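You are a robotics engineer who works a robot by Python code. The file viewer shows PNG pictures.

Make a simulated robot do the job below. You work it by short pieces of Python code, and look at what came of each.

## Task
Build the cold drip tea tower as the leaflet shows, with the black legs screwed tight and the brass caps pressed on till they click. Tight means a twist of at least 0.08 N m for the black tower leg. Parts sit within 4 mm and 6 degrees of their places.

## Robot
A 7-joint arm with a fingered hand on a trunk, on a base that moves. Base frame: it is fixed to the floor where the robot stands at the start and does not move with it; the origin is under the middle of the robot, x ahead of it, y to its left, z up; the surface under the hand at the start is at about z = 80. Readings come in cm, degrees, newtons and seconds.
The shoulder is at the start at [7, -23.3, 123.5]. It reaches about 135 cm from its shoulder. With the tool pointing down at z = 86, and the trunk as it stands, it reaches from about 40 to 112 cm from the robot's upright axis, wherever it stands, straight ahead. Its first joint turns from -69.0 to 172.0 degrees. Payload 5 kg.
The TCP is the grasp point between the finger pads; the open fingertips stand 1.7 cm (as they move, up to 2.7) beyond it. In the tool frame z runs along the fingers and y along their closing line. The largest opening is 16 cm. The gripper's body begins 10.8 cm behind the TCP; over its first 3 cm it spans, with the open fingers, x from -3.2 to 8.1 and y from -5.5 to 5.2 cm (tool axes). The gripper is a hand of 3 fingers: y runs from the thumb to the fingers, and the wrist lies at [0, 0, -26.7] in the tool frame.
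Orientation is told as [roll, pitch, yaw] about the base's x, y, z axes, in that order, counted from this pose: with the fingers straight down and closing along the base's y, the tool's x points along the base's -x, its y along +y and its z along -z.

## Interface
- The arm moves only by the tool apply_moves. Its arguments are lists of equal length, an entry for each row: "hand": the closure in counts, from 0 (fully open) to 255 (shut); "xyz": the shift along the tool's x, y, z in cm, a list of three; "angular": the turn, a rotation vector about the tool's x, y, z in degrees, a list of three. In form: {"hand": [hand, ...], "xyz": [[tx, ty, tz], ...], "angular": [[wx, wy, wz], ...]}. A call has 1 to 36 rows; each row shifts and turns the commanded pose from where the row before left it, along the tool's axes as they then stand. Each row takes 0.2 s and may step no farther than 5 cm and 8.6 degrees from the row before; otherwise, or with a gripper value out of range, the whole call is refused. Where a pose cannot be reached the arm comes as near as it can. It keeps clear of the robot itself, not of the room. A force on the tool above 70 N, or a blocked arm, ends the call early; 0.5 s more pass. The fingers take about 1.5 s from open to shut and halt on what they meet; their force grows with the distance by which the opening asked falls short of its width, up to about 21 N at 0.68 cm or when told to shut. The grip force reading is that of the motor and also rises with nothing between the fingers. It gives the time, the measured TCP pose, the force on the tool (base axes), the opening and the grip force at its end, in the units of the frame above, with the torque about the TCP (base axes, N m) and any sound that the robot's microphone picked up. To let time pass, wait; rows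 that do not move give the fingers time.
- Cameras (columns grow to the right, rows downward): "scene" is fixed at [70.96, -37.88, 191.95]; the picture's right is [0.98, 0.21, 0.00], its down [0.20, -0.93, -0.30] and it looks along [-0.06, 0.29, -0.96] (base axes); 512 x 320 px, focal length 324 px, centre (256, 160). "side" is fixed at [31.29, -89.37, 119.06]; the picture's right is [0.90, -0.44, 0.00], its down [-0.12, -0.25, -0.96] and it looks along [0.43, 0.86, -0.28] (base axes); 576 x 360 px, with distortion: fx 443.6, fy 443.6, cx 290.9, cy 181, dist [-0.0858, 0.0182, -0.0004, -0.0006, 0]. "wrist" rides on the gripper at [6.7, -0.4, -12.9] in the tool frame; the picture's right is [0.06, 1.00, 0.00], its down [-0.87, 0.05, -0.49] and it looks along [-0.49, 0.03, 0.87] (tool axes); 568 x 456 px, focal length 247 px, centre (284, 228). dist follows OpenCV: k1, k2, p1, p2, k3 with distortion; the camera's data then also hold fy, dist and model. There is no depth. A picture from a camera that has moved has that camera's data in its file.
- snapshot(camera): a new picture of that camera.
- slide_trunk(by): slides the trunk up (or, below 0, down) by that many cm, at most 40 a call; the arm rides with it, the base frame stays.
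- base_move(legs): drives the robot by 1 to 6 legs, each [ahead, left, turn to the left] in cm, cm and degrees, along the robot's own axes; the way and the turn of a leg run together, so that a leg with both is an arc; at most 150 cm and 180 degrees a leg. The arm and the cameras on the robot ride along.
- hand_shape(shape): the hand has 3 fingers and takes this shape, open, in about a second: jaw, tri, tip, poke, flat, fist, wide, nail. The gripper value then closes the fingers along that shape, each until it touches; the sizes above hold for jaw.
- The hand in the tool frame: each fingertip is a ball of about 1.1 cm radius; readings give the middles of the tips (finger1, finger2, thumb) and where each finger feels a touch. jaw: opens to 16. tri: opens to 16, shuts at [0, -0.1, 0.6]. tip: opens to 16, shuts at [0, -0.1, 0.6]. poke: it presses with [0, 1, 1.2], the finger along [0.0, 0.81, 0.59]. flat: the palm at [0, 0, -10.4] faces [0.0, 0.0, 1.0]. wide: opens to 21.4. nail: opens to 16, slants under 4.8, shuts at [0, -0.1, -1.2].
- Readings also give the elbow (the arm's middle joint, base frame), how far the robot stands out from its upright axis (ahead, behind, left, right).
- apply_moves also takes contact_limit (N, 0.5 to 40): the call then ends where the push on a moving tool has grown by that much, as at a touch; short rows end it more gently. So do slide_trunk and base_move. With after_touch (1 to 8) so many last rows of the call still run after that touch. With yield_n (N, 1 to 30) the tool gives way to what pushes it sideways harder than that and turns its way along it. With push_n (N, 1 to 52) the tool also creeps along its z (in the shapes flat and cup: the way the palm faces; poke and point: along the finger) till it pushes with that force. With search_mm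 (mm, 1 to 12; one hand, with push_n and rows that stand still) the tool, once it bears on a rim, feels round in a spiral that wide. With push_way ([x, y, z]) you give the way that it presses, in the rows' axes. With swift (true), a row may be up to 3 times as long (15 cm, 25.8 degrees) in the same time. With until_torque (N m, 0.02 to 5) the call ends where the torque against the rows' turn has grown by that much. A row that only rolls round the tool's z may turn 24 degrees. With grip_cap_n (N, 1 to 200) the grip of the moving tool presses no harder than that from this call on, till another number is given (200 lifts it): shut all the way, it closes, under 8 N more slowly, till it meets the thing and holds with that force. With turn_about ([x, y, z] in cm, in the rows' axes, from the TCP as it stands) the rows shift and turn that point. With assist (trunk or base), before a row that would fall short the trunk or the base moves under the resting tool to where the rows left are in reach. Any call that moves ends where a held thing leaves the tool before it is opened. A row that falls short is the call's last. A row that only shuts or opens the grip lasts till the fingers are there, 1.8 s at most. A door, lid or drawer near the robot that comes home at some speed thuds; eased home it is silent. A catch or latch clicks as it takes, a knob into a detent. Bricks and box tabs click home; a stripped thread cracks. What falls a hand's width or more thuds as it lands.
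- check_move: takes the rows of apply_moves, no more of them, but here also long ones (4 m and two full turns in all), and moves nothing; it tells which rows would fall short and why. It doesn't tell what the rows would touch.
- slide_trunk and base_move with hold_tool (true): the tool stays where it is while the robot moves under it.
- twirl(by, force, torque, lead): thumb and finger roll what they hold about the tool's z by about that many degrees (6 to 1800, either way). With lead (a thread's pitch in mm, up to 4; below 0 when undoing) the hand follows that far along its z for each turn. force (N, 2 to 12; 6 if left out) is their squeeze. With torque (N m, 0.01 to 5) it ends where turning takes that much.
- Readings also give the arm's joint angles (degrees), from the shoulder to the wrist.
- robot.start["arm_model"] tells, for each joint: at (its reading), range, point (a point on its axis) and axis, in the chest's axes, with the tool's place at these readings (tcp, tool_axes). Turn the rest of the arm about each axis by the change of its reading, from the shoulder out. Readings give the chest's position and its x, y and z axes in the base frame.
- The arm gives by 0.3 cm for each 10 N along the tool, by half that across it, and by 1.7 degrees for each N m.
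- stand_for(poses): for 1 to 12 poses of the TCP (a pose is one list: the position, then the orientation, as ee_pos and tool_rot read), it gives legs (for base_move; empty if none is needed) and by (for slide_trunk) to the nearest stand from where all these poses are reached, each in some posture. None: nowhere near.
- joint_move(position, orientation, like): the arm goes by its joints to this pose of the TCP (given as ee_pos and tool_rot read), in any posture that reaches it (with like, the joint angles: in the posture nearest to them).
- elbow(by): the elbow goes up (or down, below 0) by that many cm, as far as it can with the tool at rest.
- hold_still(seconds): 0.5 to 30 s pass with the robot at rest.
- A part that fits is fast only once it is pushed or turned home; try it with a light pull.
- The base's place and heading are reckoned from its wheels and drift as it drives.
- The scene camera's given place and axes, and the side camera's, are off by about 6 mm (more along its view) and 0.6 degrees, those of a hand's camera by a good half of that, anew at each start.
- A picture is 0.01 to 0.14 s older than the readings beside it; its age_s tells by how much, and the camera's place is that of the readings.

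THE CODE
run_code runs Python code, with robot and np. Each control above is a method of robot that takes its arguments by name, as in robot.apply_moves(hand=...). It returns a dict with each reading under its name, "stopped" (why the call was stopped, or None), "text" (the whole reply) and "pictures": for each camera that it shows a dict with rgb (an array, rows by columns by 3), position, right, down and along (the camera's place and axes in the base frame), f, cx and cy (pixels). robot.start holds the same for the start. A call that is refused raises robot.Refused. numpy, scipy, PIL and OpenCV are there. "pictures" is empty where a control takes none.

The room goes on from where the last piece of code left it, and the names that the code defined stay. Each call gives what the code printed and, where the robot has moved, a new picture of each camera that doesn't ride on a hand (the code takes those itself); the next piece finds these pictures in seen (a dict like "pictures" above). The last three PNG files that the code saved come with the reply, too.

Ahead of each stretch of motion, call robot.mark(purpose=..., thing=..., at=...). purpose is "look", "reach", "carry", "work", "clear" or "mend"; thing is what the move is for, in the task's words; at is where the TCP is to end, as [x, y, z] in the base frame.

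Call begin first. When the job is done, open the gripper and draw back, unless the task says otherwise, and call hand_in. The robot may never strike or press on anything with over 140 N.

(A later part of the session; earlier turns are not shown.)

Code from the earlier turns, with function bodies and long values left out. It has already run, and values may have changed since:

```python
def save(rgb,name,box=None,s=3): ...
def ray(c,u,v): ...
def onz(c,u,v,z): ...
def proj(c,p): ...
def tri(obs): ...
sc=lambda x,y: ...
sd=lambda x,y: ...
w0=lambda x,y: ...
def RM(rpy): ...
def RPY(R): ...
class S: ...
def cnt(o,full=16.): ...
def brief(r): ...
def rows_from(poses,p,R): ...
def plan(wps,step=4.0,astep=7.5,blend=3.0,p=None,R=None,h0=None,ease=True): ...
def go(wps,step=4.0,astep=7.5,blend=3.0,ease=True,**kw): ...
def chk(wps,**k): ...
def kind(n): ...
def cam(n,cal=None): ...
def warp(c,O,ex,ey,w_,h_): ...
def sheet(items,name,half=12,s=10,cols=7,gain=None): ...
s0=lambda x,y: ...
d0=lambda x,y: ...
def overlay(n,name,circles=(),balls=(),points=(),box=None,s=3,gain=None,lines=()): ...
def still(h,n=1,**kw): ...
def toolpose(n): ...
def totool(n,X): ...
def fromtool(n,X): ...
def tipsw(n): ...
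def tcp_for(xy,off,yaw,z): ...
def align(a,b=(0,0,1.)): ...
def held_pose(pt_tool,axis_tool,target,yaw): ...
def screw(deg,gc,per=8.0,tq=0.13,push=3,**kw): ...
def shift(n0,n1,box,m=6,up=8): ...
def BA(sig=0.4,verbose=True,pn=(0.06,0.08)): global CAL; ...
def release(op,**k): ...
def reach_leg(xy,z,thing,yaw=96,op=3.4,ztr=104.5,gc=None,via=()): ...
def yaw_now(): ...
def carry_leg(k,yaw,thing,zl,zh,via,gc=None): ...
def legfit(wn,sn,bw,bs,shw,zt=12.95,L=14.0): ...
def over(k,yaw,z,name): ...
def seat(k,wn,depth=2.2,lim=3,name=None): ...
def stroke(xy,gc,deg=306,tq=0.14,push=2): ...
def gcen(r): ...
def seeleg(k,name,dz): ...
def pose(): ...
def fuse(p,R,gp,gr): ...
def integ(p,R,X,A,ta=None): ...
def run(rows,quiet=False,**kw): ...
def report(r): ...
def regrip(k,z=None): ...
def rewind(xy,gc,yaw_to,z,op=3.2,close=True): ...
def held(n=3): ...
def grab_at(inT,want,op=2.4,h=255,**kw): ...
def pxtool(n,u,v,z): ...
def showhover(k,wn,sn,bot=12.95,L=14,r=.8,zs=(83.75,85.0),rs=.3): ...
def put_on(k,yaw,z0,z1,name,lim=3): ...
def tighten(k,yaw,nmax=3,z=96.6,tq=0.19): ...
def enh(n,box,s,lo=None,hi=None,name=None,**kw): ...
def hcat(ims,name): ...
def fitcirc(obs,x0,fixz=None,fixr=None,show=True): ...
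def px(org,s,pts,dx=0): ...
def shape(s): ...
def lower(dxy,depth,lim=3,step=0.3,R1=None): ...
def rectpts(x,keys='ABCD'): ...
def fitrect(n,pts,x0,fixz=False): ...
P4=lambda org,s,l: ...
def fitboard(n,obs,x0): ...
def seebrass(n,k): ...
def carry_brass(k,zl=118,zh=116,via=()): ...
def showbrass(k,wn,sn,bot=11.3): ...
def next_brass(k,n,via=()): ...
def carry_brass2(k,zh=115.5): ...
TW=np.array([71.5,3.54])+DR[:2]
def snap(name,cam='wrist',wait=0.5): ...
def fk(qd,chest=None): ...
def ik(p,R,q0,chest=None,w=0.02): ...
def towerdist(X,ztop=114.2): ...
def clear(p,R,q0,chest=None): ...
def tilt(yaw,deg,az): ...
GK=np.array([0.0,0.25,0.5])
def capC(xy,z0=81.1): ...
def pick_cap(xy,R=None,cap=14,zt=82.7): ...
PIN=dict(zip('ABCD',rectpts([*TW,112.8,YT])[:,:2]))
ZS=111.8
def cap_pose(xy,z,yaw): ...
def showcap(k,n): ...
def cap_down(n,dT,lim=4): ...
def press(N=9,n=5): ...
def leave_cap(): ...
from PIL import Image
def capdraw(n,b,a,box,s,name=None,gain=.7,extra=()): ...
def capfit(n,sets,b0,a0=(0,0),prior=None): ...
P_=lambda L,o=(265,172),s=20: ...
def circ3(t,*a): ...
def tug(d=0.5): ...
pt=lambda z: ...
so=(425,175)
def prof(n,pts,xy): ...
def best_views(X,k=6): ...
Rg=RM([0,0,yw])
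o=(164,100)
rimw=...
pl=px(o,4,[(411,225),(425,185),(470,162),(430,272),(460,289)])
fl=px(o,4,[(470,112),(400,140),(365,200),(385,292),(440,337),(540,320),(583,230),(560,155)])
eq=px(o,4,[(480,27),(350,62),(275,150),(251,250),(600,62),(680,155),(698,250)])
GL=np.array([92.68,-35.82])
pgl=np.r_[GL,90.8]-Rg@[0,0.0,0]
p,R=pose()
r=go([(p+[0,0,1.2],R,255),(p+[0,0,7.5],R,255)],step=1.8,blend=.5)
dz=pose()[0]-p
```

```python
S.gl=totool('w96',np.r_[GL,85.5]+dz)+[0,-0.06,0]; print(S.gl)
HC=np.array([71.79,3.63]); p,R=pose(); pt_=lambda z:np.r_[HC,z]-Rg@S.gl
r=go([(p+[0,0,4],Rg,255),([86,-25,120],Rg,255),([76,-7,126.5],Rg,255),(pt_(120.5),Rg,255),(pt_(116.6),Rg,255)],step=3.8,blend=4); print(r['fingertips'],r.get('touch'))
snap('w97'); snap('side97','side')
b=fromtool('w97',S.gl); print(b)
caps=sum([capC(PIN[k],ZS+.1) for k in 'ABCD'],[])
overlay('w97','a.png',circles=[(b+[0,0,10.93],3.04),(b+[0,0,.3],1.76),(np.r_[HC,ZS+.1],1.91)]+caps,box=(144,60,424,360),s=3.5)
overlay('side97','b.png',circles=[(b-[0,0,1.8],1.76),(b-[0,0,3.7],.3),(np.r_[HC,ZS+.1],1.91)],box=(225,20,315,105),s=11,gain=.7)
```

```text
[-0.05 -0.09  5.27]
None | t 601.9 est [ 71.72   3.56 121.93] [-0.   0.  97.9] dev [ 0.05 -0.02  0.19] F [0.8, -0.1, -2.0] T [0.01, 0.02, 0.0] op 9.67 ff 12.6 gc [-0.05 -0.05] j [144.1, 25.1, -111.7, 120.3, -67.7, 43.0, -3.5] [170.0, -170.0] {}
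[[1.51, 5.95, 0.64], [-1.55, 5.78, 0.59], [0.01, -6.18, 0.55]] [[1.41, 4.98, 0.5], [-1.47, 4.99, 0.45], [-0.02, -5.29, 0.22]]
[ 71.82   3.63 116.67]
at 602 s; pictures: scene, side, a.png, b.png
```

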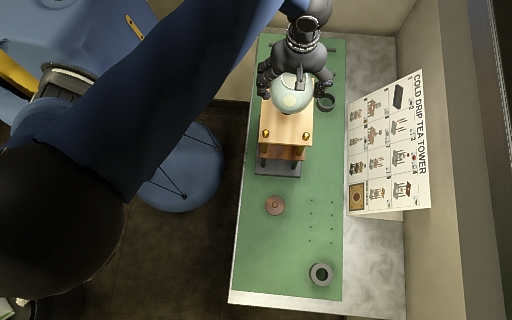

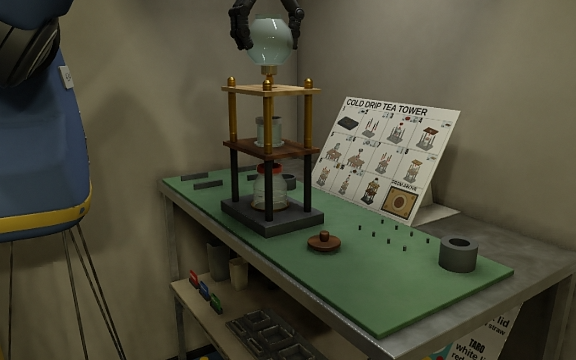

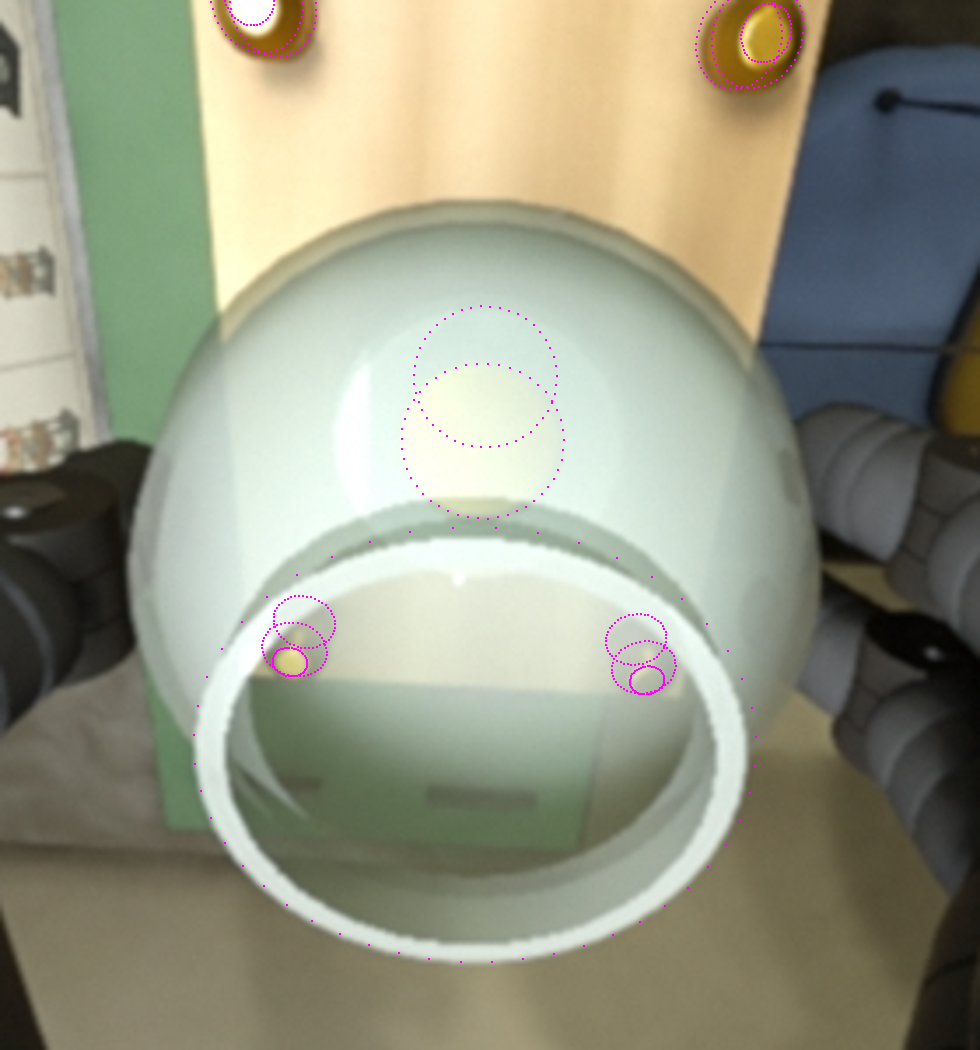

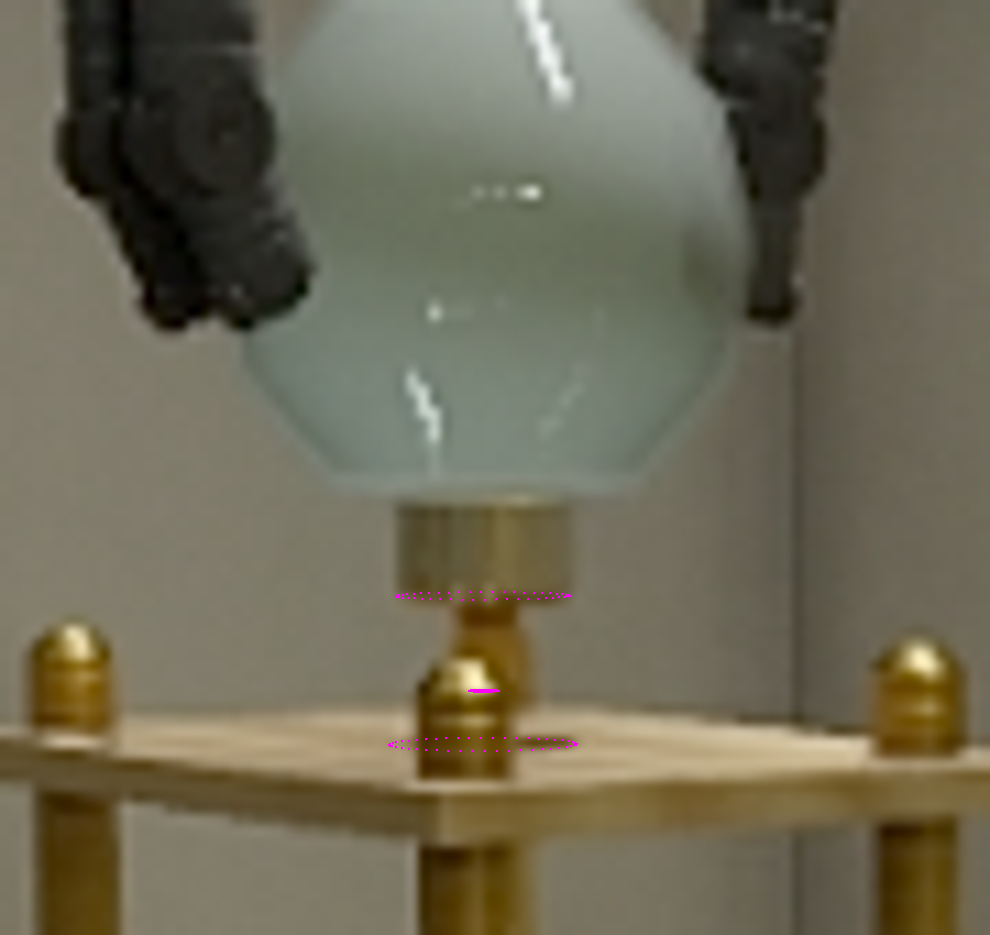

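```python
p,R=pose()
r=go([(p+[-0.02,0,-2.3],R,255)],step=1.2,quiet=True)
r=lower([0,0],2.9,lim=2.5,step=0.4); p,R=pose(); print('bottom',p+R@S.gl,r.get('touch'))
snap('w98'); snap('side98','side')
overlay('side98','b.png',box=(225,20,315,115),s=10,gain=.7)
```

```text
stopped in row 8: the force on the tool changed by as much as was asked; the commanded pose now lies on the row's line, as far along as the tool got | t 606.0 est [ 71.76   3.6  116.98] [ 0.   0.  97.8] dev [ 0.07 -0.02  0.26] F [0.0, -0.6, -0.9] T [-0.01, -0.02, 0.01] op 9.65 ff 12.2 gc [-0.01 -0.05] j [140.5, 25.2, -112.3, 123.1, -65.5, 38.0, -0.6] [170.0, -170.0] {}
bottom [ 71.84   3.66 111.71] [[1.33, 5.09, 0.42], [-1.53, 5.04, 0.56], [0.06, -5.36, 0.2]]
at 606 s; pictures: scene, side, b.png
```

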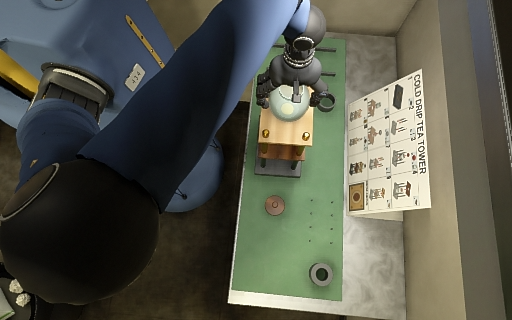

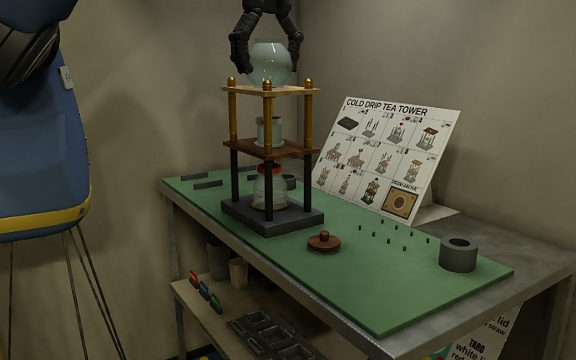

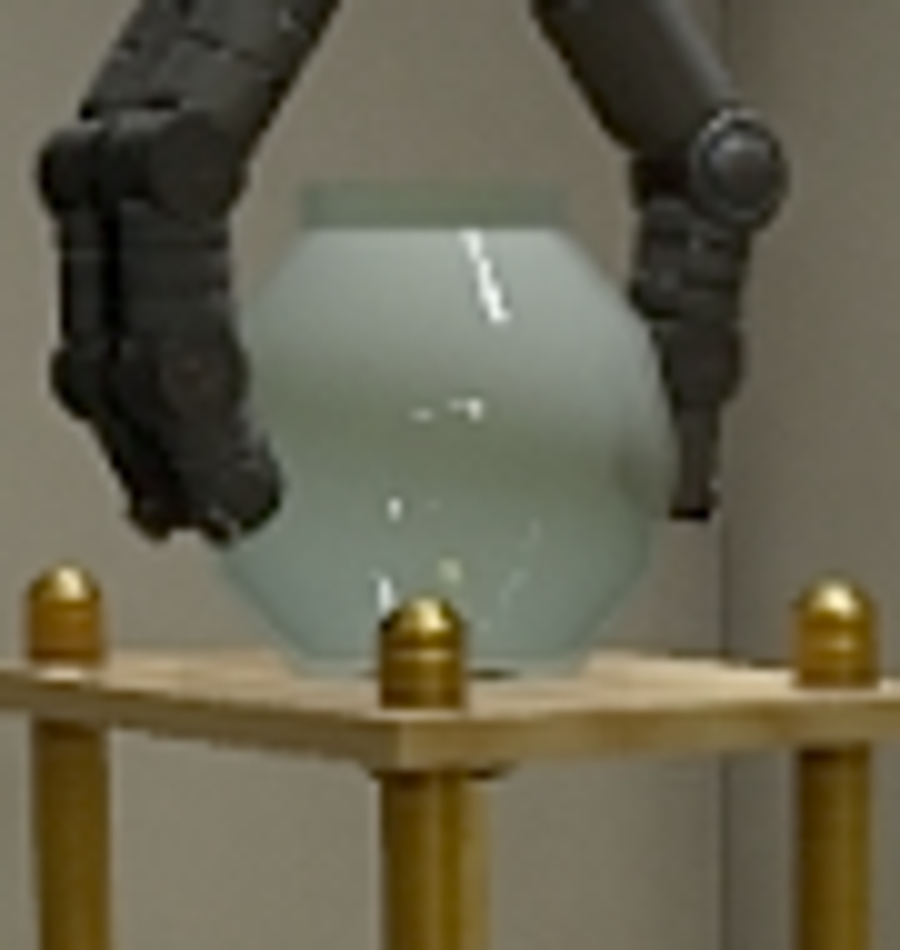

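```python
L0=np.array([74.5,-17.5,83])
ims=[]
for n in ['side93','w92','w94','w93']:
    u,v=proj(cam(n),L0); w=30 if n!='side93' else 24
    box=(int(u)-w,int(v)-w,int(u)+w,int(v)+w); print(n,box); ims.append(overlay(n,None,box=box,s=600/(2*w),gain=.7))
M=Image.new('RGB',(1200,1200))
for i,im in enumerate(ims): M.paste(im,(600*(i%2),600*(i//2)))
M.save('a.png')
```

```text
side93 (300, 214, 348, 262)
w92 (230, 6, 290, 66)
w94 (339, 256, 399, 316)
w93 (228, -1, 288, 59)
at 606 s; pictures: a.png
```

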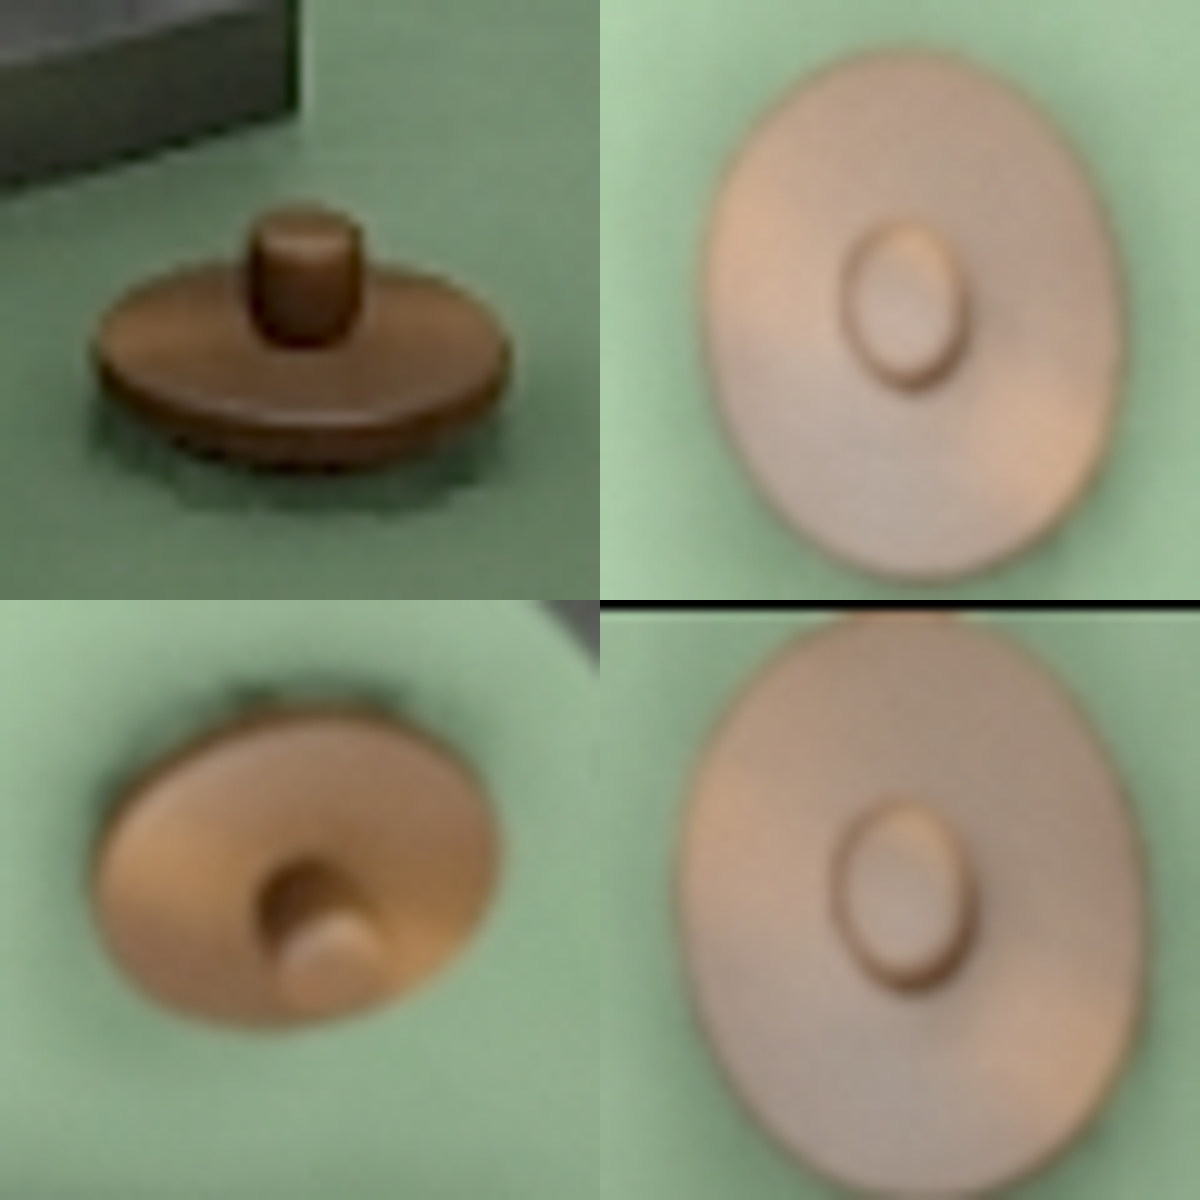

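```python
sd=px((300,214),12.5,[(92,352),(130,295),(200,268),(410,268),(480,300),(513,355),(470,395),(380,418),(300,423),(200,412),(125,385)])
a92=px((230,6),10,[(900,42),(760,115),(700,290),(740,470),(830,558),(930,582),(1060,520),(1130,350),(1095,170),(1010,75)],600)
a94=[np.array([339+a/10,256+(b-600)/10]) for a,b in [(90,880),(120,975),(200,1022),(290,1031),(400,995),(480,925),(503,850)]]
d_=fitcirc({'side93':sd,'w92':a92,'w94':a94},[74.5,-17.5,82.5,3.4])
print(tri([(cam('side93'),300+305/12.5,214+226/12.5),(cam('w92'),230+303/10,6+298/10),(cam('w94'),339+331/10,256+364/10)]))
print(prof('side93',px((300,214),12.5,[(248,235),(247,290),(255,320),(363,235),(363,290),(355,320),(95,360),(103,390),(505,385)]),d_[:2]))
kf=fitcirc({'side93':px((300,214),12.5,[(255,322),(280,345),(305,350),(335,343),(355,322)]),'w94':[np.array([339+a/10,256+(b-600)/10]) for a,b in [(255,915),(270,878),(310,858),(350,875)]]},[74.5,-17.5,82.8,.9])
db=fitcirc({'side93':px((300,214),12.5,[(103,390),(180,445),(300,472),(420,452),(503,388)])},[*d_[:2],82,d_[3]],fixr=d_[3])
```

```text
[ 74.41 -17.41  82.37   3.39] res [-0.1 -0.4 -0.1  0.7  0.6  0.7 -0.  -0.4 -0.4 -0.3 -0.2 -0.1 -0.4 -0.6  0.2  0.2  0.2  0.4  0.5  0.5  0.2  0.3 -0.3 -0.4 -0.2 -0.4 -0.3 -0.3]
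(array([ 74.45, -17.45,  84.34]), [0.08, 0.08, 0.06])
[(np.float64(0.82), np.float64(84.22)), (np.float64(0.82), np.float64(83.25)), (np.float64(0.68), np.float64(82.73)), (np.float64(1.04), np.float64(84.28)), (np.float64(1.06), np.float64(83.32)), (np.float64(0.95), np.float64(82.78)), (np.float64(3.28), np.float64(81.98)), (np.float64(3.14), np.float64(81.45)), (np.float64(3.42), np.float64(81.77))]
[ 74.45 -17.5   82.69   0.81] res [-0.2  0.2  0.4  0.2  0.3  0.2 -0.7 -0.2  0. ]
[ 76.01 -14.94  80.33   3.39] res [ 0.  -0.1  0.4 -0.2  0. ]
at 606 s; pictures: none, as the robot has not moved
```

```python
p,R=pose(); LD=np.array([74.45,-17.45]); ph=np.r_[LD,87.3]-Rg@np.r_[GK[:2],0]
robot.mark(purpose='clear',thing='globe',at=[p[0],p[1],126.5])
r=run(dict(hand=[255,cnt(12.4)],xyz=[[0,0,0.05],[0,0,0]],angular=[[0,0,0]]*2)); print(r.get('touch'))
p,R=pose()
if not r.get('touch'):
    robot.mark(purpose='reach',thing='wooden lid',at=[ph[0],ph[1],84.5])
    r=go([(p+[0,0,11],R,cnt(12.4)),([73.5,-12,127],Rg,cnt(10)),(ph+[0,-1.5,26],Rg,cnt(6)),(ph+[0,0,8],Rg,cnt(3.4)),(ph,Rg,cnt(3.4))],step=4.0,blend=3)
    snap('w99'); snap('side99','side')
    overlay('w99','a.png',circles=[(np.r_[LD,82.35],3.39),(np.r_[LD,84.2],.93),(np.r_[LD,82.7],.82)],box=(215,110,365,270),s=6,gain=.9)
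    overlay('side99','b.png',box=(215,20,335,125),s=8,gain=.7)
```

```text
None | t 607.4 est [ 71.76   3.61 116.93] [ 0.   0.  97.8] dev [ 0.07 -0.11  0.04] F [0.8, 0.1, -0.6] T [0.0, 0.0, 0.01] op 12.23 ff 0.0 gc None j [140.5, 25.2, -112.4, 123.1, -65.5, 38.0, -0.6] [170.0, -170.0] {}
None
None | t 611.7 est [ 74.73 -17.43  87.29] [ 0.   0.  98.1] dev [ 0.09 -0.04 -0.05] F [-0.1, 0.0, -0.3] T [-0.01, 0.0, 0.01] op 3.43 ff 0.0 gc None j [119.9, 43.6, -130.4, 128.3, -62.8, 5.5, -19.9] [190.0, -150.0] {}
at 612 s; pictures: scene, side, a.png, b.png
```

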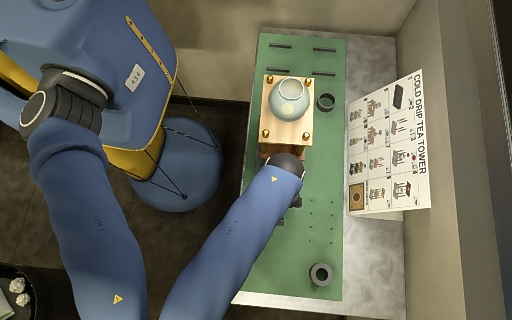

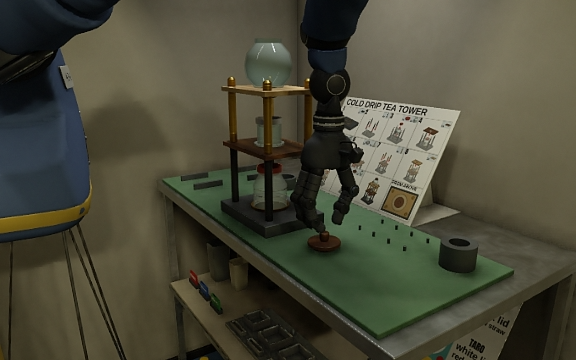

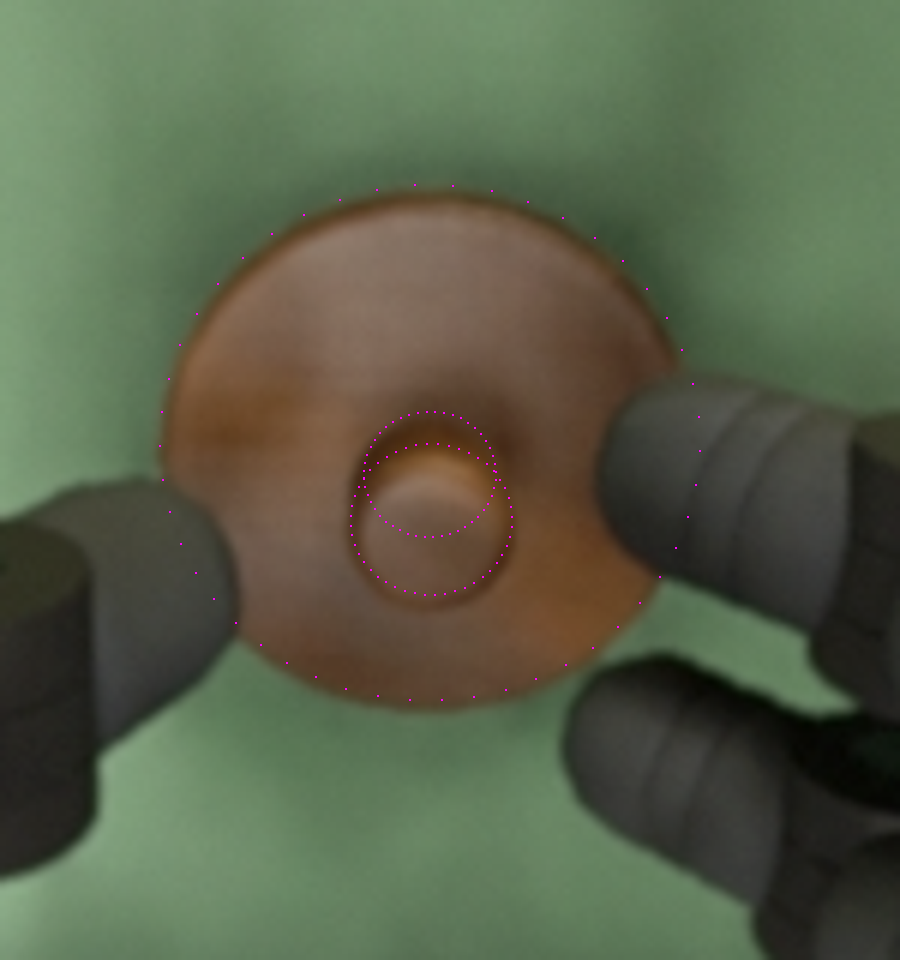

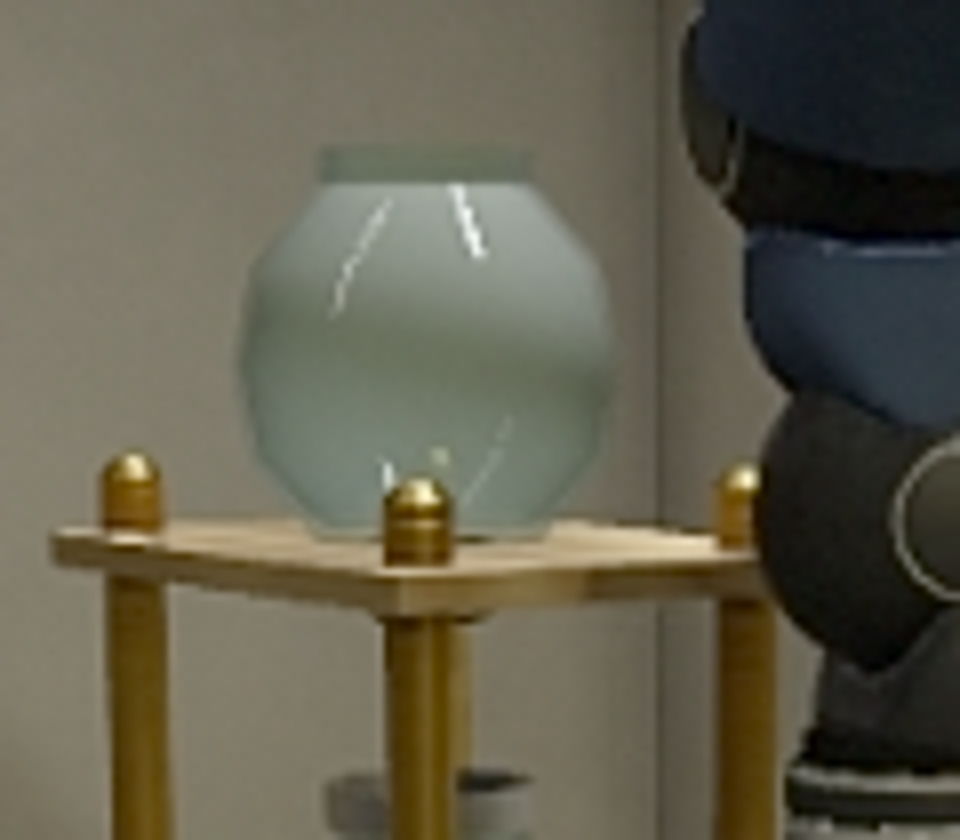

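```python
LD=np.array([74.46,-17.36]); p,R_=pose(); R=Rg
pt=lambda z:np.r_[LD,z-0.55]-R@np.r_[0,0.3,0.55]
h=cnt(2.2)
poses=[(pt(86.3),R),(pt(85.4),R)]+[(pt(z),R) for z in (84.95,84.7,84.5)]
X,A=rows_from(poses,p,R_)
r=run(dict(hand=[cnt(3.0),cnt(2.5)]+[h]*(len(X)-2),xyz=X,angular=A),contact_limit=1.8)
print(r.get('touch'))
if r['stopped']: run(dict(hand=[h],xyz=[[0,0,-0.12]],angular=[[0,0,0]]))
r=still(255,2,grip_cap_n=11); print(r['fingertips'],r.get('touch'))
snap('w100'); overlay('w100','a.png',circles=[(np.r_[LD,82.35],3.39),(np.r_[LD,84.2],.93),(np.r_[LD,82.7],.82)],box=(215,120,365,280),s=6,gain=.9)
```

```text
stopped in row 5: the force on the tool changed by as much as was asked; the commanded pose now lies on the row's line, as far along as the tool got | t 613.9 est [ 74.76 -17.33  84.57] [ 0.  -0.  97.9] dev [ 0.01 -0.03  0.07] F [0.6, 0.0, 1.6] T [0.0, 0.01, 0.0] op 2.24 ff 0.0 gc None j [114.0, 45.0, -126.0, 127.5, -65.6, 2.3, -20.2] [190.0, -150.0] {}
[[1.49, 1.97, 1.99], None, [0.05, -2.56, 1.97]]
None | t 614.5 est [ 74.71 -17.31  84.68] [ 0.1 -0.  97.9] dev [-0.17  0.07 -0.04] F [-0.1, 0.9, 0.4] T [0.02, 0.01, -0.01] op 2.15 ff 0.1 gc None j [114.1, 45.1, -125.9, 127.6, -65.7, 2.4, -20.1] [190.0, -150.0] {}
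None | t 615.8 est [ 74.71 -17.31  84.68] [ 0.1 -0.  97.9] dev [-0.12  0.06 -0.03] F [0.03, -0.04, -0.08] T [0.01, 0.04, 0.0] op 0.67 ff 7.2 gc [0.07 0.38] j [114.1, 45.1, -125.9, 127.6, -65.7, 2.4, -20.1] [190.0, -150.0] {}
[[1.54, 1.52, 0.65], [-1.57, 1.45, 0.67], [-0.04, -1.45, 0.47]] [[0.84, 1.0, 0.72], [-0.78, 0.88, 0.78], [0.06, -0.61, 0.74]]
at 616 s; pictures: scene, side, a.png
```

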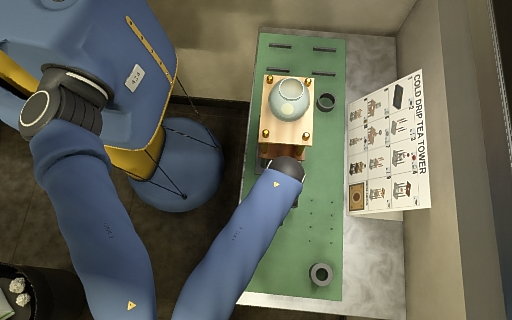

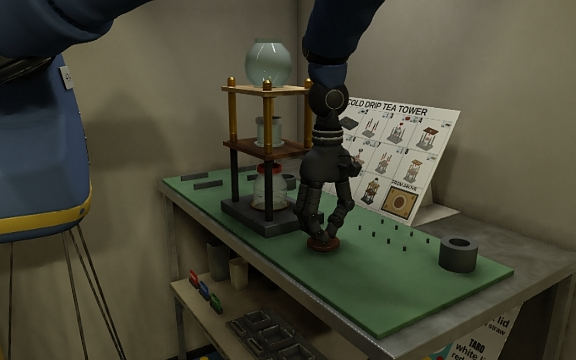

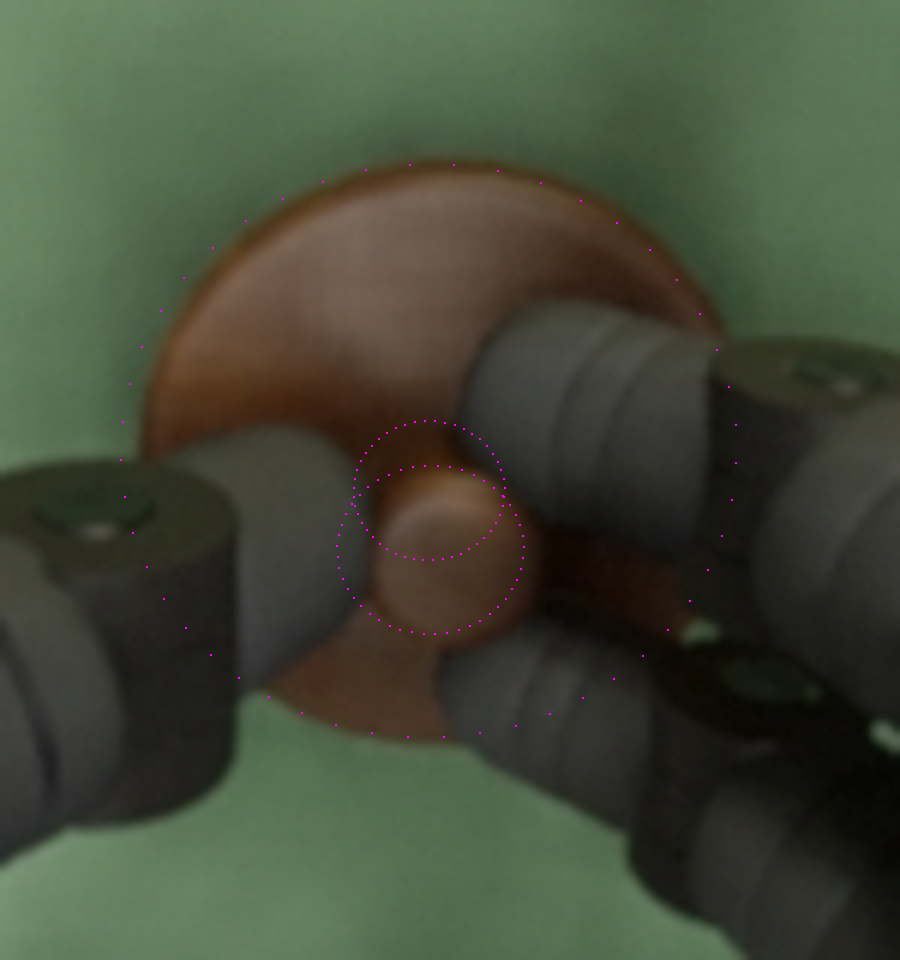

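```python
S.ld=totool('w100',np.r_[LD,81.1])+[0,0.22,0]; print(S.ld)
p,R=pose(); GC=np.array([71.83,3.63]); pl_=lambda z:np.r_[GC,z]-Rg@S.ld
robot.mark(purpose='carry',thing='wooden lid',at=pl_(122.15).round(1).tolist())
r=go([(p+[0,0,2.0],R,255)],step=1.0,quiet=True); print(r['finger_force'],r['opening'],r.get('touch'))
if r.get('touch') and all(r['touch']) and r['finger_force']>4:
    r=go([(np.r_[p[:2],112],Rg,255),([73.5,-13,130],Rg,255),(pl_(126.8),Rg,255),(pl_(124.5),Rg,255)],step=3.8,blend=4); print(r['fingertips'],r.get('touch'))
    snap('w101'); snap('side101','side'); b=fromtool('w101',S.ld); print(b)
    overlay('w101','a.png',circles=[(b+[0,0,1.25],3.39),(b+[0,0,3.1],.93),(np.r_[GC,122.85],3.04),(np.r_[GC,116.9],5.3)],box=(205,90,375,280),s=5.5,gain=.9)
    overlay('side101','b.png',circles=[(b+[0,0,1.25],3.39),(b,2.5),(np.r_[GC,122.85],3.04)],box=(240,10,300,60),s=16,gain=.7)
```

```text
[0.03 0.44 3.57]
8.0 0.68 [[0.79, 1.01, 0.7], [-0.82, 0.81, 0.77], [0.02, -0.57, 0.72]]
None | t 620.9 est [ 72.27   3.69 128.03] [ 0.  -0.  97.9] dev [ 0.   -0.09 -0.12] F [0.6, 0.9, -0.2] T [0.03, 0.01, 0.02] op 0.61 ff 11.3 gc [0.   0.37] j [148.6, 24.0, -112.4, 115.4, -70.4, 49.1, -8.5] [180.0, -170.0] {}
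[[1.57, 1.39, 0.62], [-1.49, 1.38, 0.66], [-0.04, -1.45, 0.47]] [[0.76, 0.92, 0.74], [-0.76, 0.91, 0.56], [0.0, -0.56, 0.61]]
[ 71.78   3.62 124.47]
at 621 s; pictures: scene, side, a.png, b.png
```

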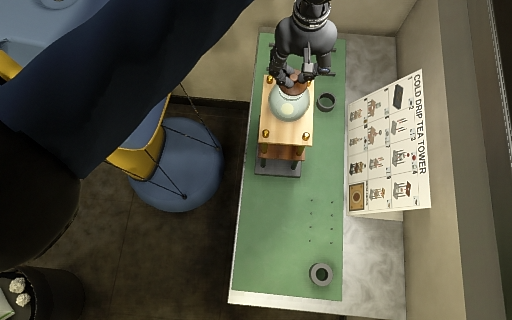

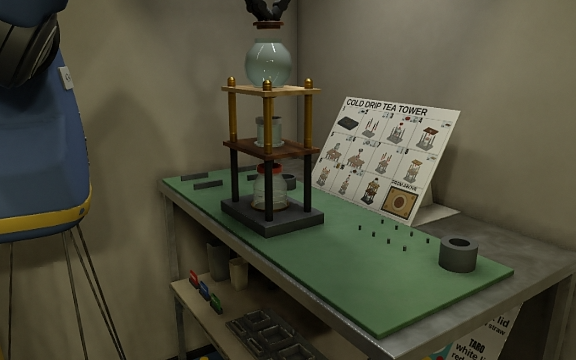

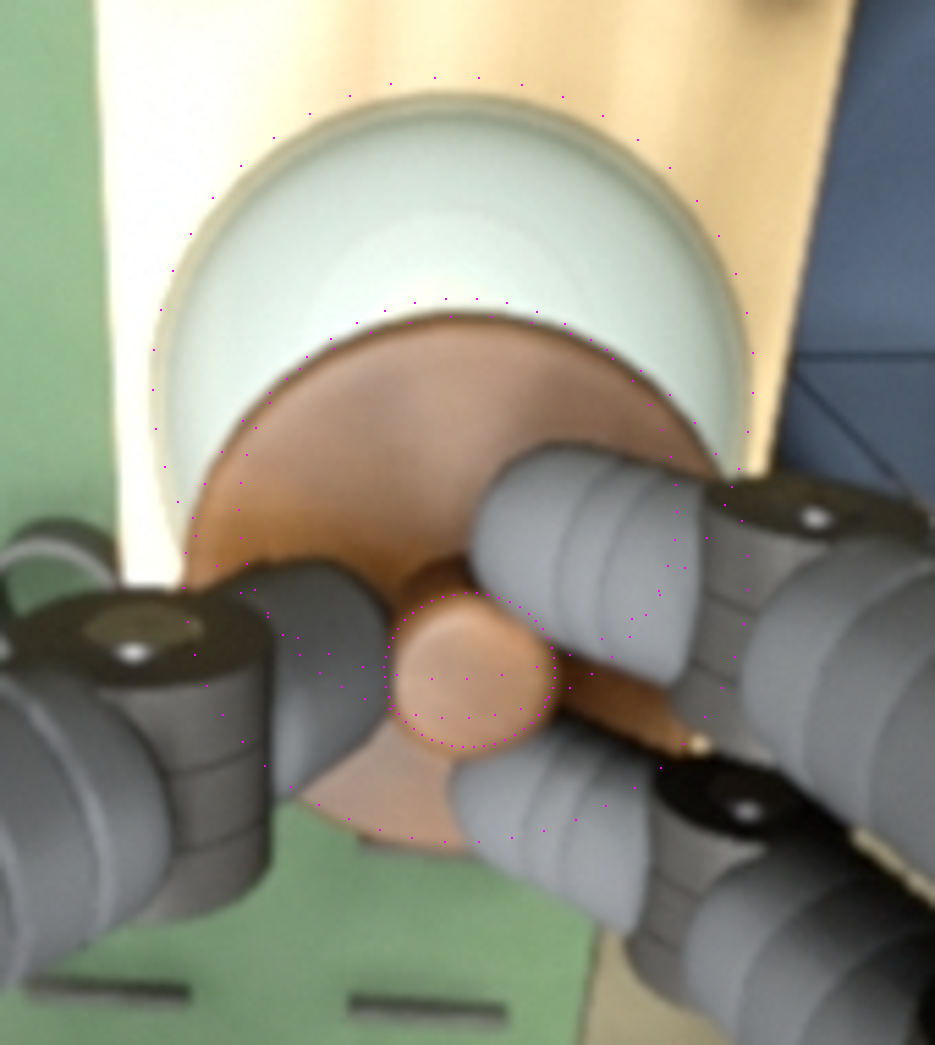

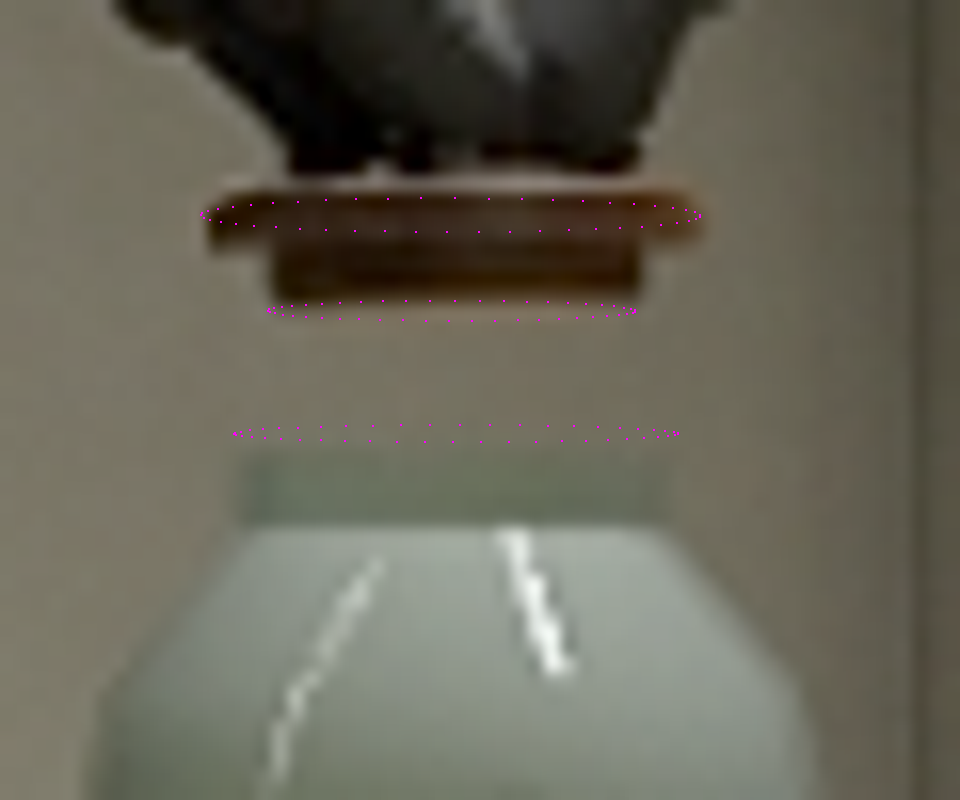

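```python
p,R=pose()
r=go([(p+[0.07,0.15,-1.2],R,255)],step=1.0,quiet=True)
r=lower([0,0],1.9,lim=2.5,step=0.3); p,R=pose(); print('spigot bottom',p+R@S.ld,r.get('touch'))
snap('w102'); snap('side102','side')
overlay('side102','b.png',box=(240,15,300,65),s=16,gain=.7)
```

```text
stopped in row 7: the force on the tool changed by as much as was asked; the commanded pose now lies on the row's line, as far along as the tool got | t 623.8 est [ 72.29   3.86 125.18] [ 0.1 -0.  97.9] dev [0.06 0.04 0.25] F [-0.2, 1.3, 0.1] T [0.02, 0.05, -0.05] op 0.61 ff 11.1 gc [0.04 0.45] j [146.2, 24.4, -111.9, 117.3, -69.2, 46.4, -6.3] [180.0, -170.0] {}
spigot bottom [ 71.85   3.78 121.61] [[0.77, 0.98, 0.66], [-0.79, 0.82, 0.56], [-0.02, -0.46, 0.48]]
at 624 s; pictures: scene, side, b.png
```

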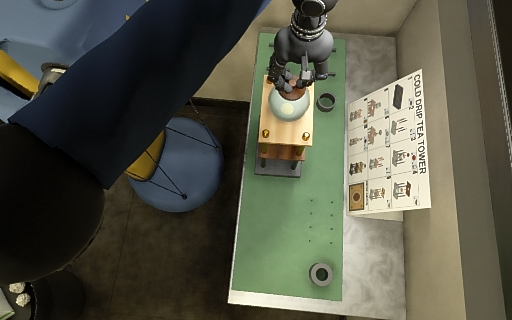

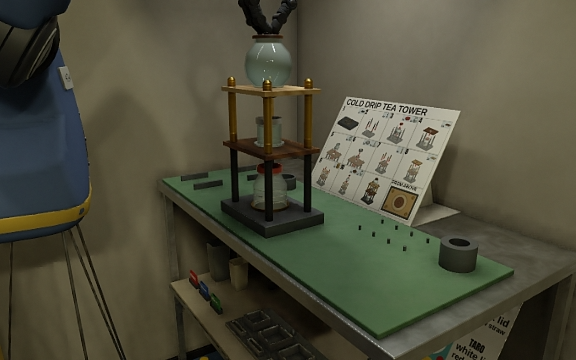

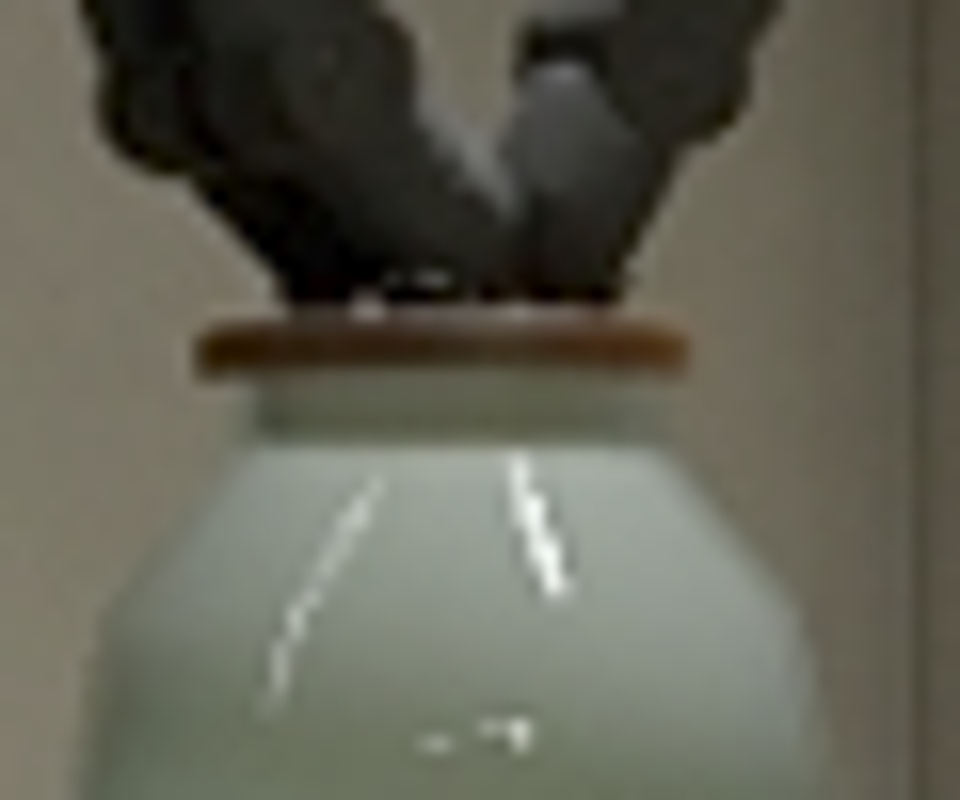

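```python
p,R=pose(); robot.mark(purpose='work',thing='wooden lid',at=p.round(1).tolist())
r=run(dict(hand=[255]*5,xyz=[(R.T@[0.07,-0.03,0]).tolist()]+[[0,0,0]]*4,angular=[[0,0,0]]*5),push_n=5,push_way=(R.T@[0,0,-1.]).round(4).tolist()); print(r['ee_pos'],r['mean force'],r.get('touch'))
snap('w103'); snap('side103','side')
overlay('side103','b.png',box=(240,15,300,65),s=16,gain=.7)
overlay('w103','a.png',circles=[(np.r_[GC,123.1],3.39),(np.r_[GC,116.7],5.3)],box=(195,80,385,280),s=5,gain=.9)
```

```text
None | t 625.0 est [ 72.33   3.85 125.15] [ 0.1 -0.1 97.9] dev [ 0.05 -0.02 -0.03] F [-0.82, 0.41, 4.49] T [-0.02, 0.01, 0.0] op 0.62 ff 11.0 gc [0.09 0.33] j [146.2, 24.4, -111.9, 117.2, -69.2, 46.2, -6.4] [180.0, -170.0] {}
[72.37, 3.84, 125.15] [-0.82, 0.41, 4.49] [[0.86, 0.92, 0.66], [-0.71, 0.88, 0.6], [-0.02, -0.64, 0.73]]
at 625 s; pictures: scene, side, b.png, a.png
```

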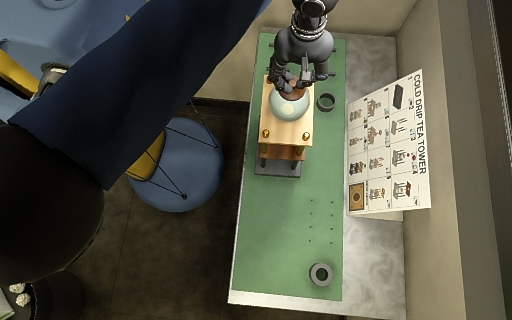

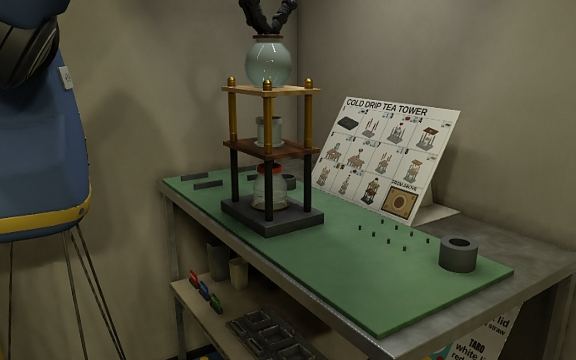

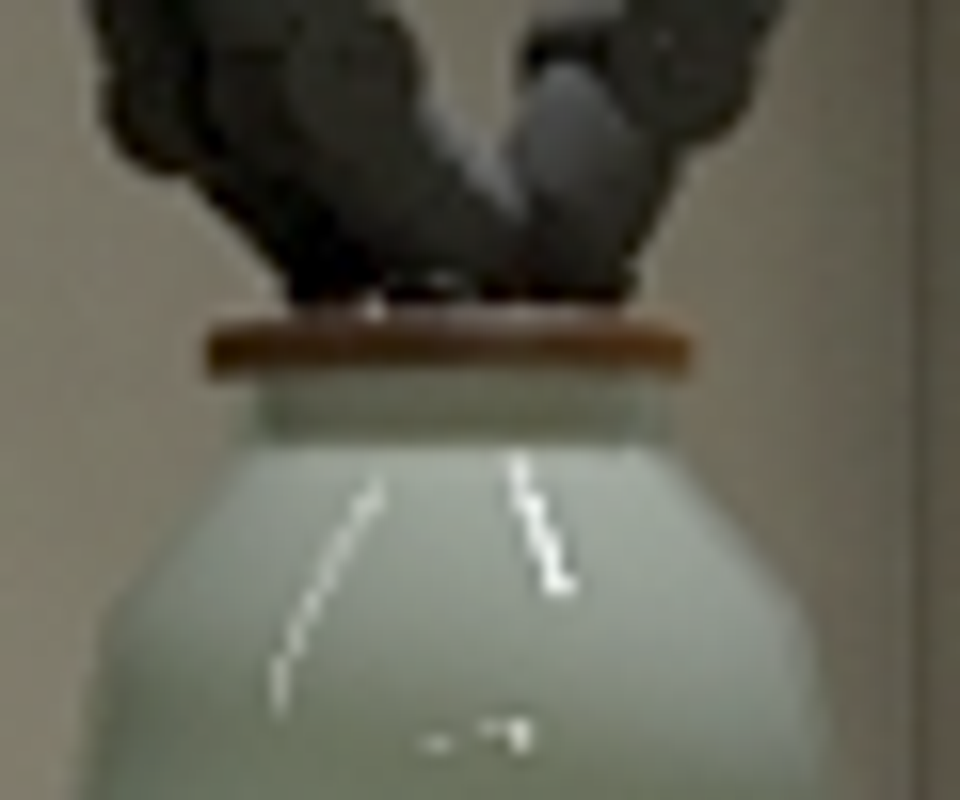

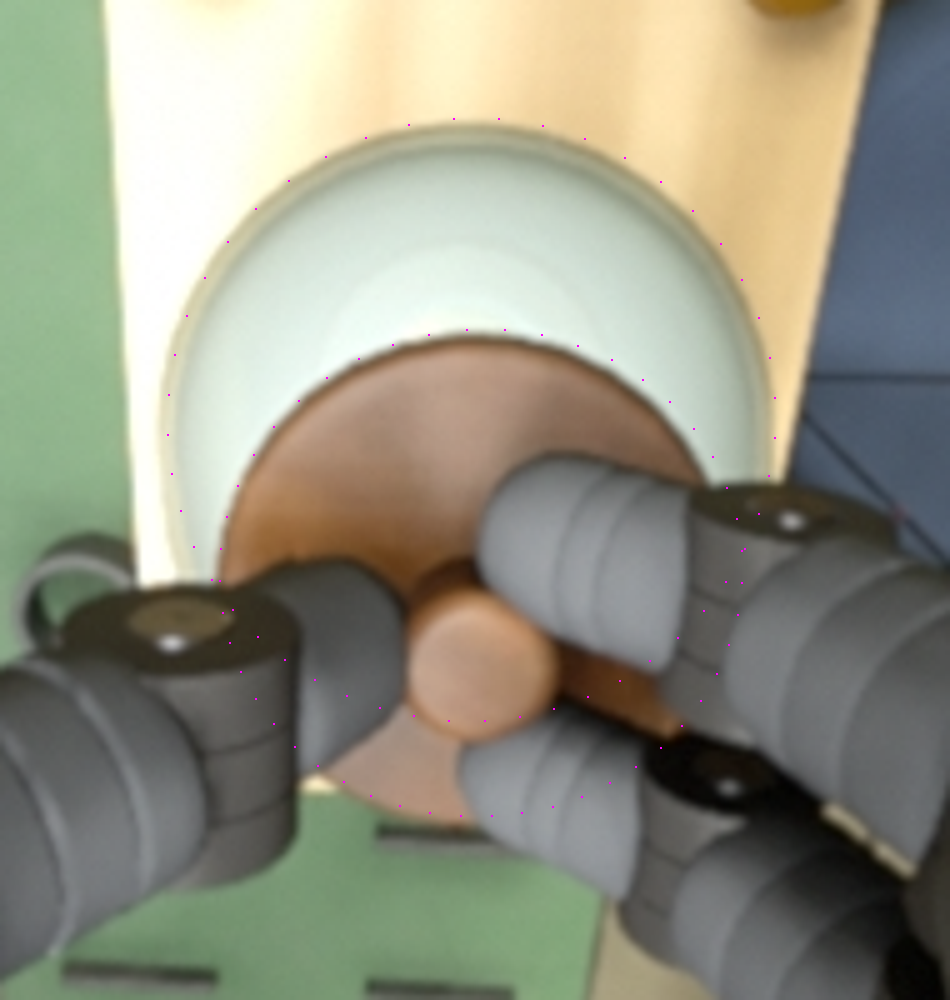

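```python
p,R=pose(); S.est=(p-[0,0,0.135],R); p,R=pose(); pe=np.array([68,-20,134.])
X,A=rows_from([(p+[0,0,7],R),(pe,R)],p,R); t=robot.check_move(hand=[100]*2,xyz=X,angular=A)['text']; print(t)
robot.mark(purpose='clear',thing='wooden lid',at=pe.tolist())
r=run(dict(hand=[255,cnt(3.0)],xyz=[[0,0,-0.17],[0,0,0]],angular=[[0,0,0]]*2)); print(r.get('touch'))
p,R=pose()
r=go([(p+[0,0,7.5],R,cnt(5)),(pe,R,0)],step=3.8,blend=3)
snap('side104','side'); snap('scene104','scene'); snap('w104')
overlay('side104','a.png',box=(205,20,340,245),s=5,gain=.65)
overlay('scene104','b.png',box=(215,20,365,310),s=4,gain=.9)
overlay('w104','c.png',s=2)
```

```text
every row is in reach
fingertips at the last pose, as now bent (base frame): [[66.9, -21.7, 133.5], [66.4, -18.7, 133.5], [69.4, -19.8, 133.6]]
None | t 626.7 est [ 72.32   3.88 125.2 ] [ 0.1 -0.1 97.9] dev [0.01 0.   0.05] F [-0.1, 0.3, -0.2] T [-0.03, 0.01, -0.01] op 3.09 ff 0.1 gc None j [146.2, 24.4, -111.9, 117.3, -69.3, 46.3, -6.4] [180.0, -170.0] {}
None
None | t 629.1 est [ 68.05 -19.99 134.  ] [ 0.1 -0.1 97.9] dev [ 0.15  0.02 -0.01] F [-0.8, 0.6, 0.4] T [0.0, -0.04, -0.02] op 14.35 ff 0.0 gc None j [166.4, 39.6, -130.4, 118.5, -82.6, 54.1, -36.5] [210.0, -130.0] {}
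at 629 s; pictures: scene, side, a.png, b.png, c.png
```

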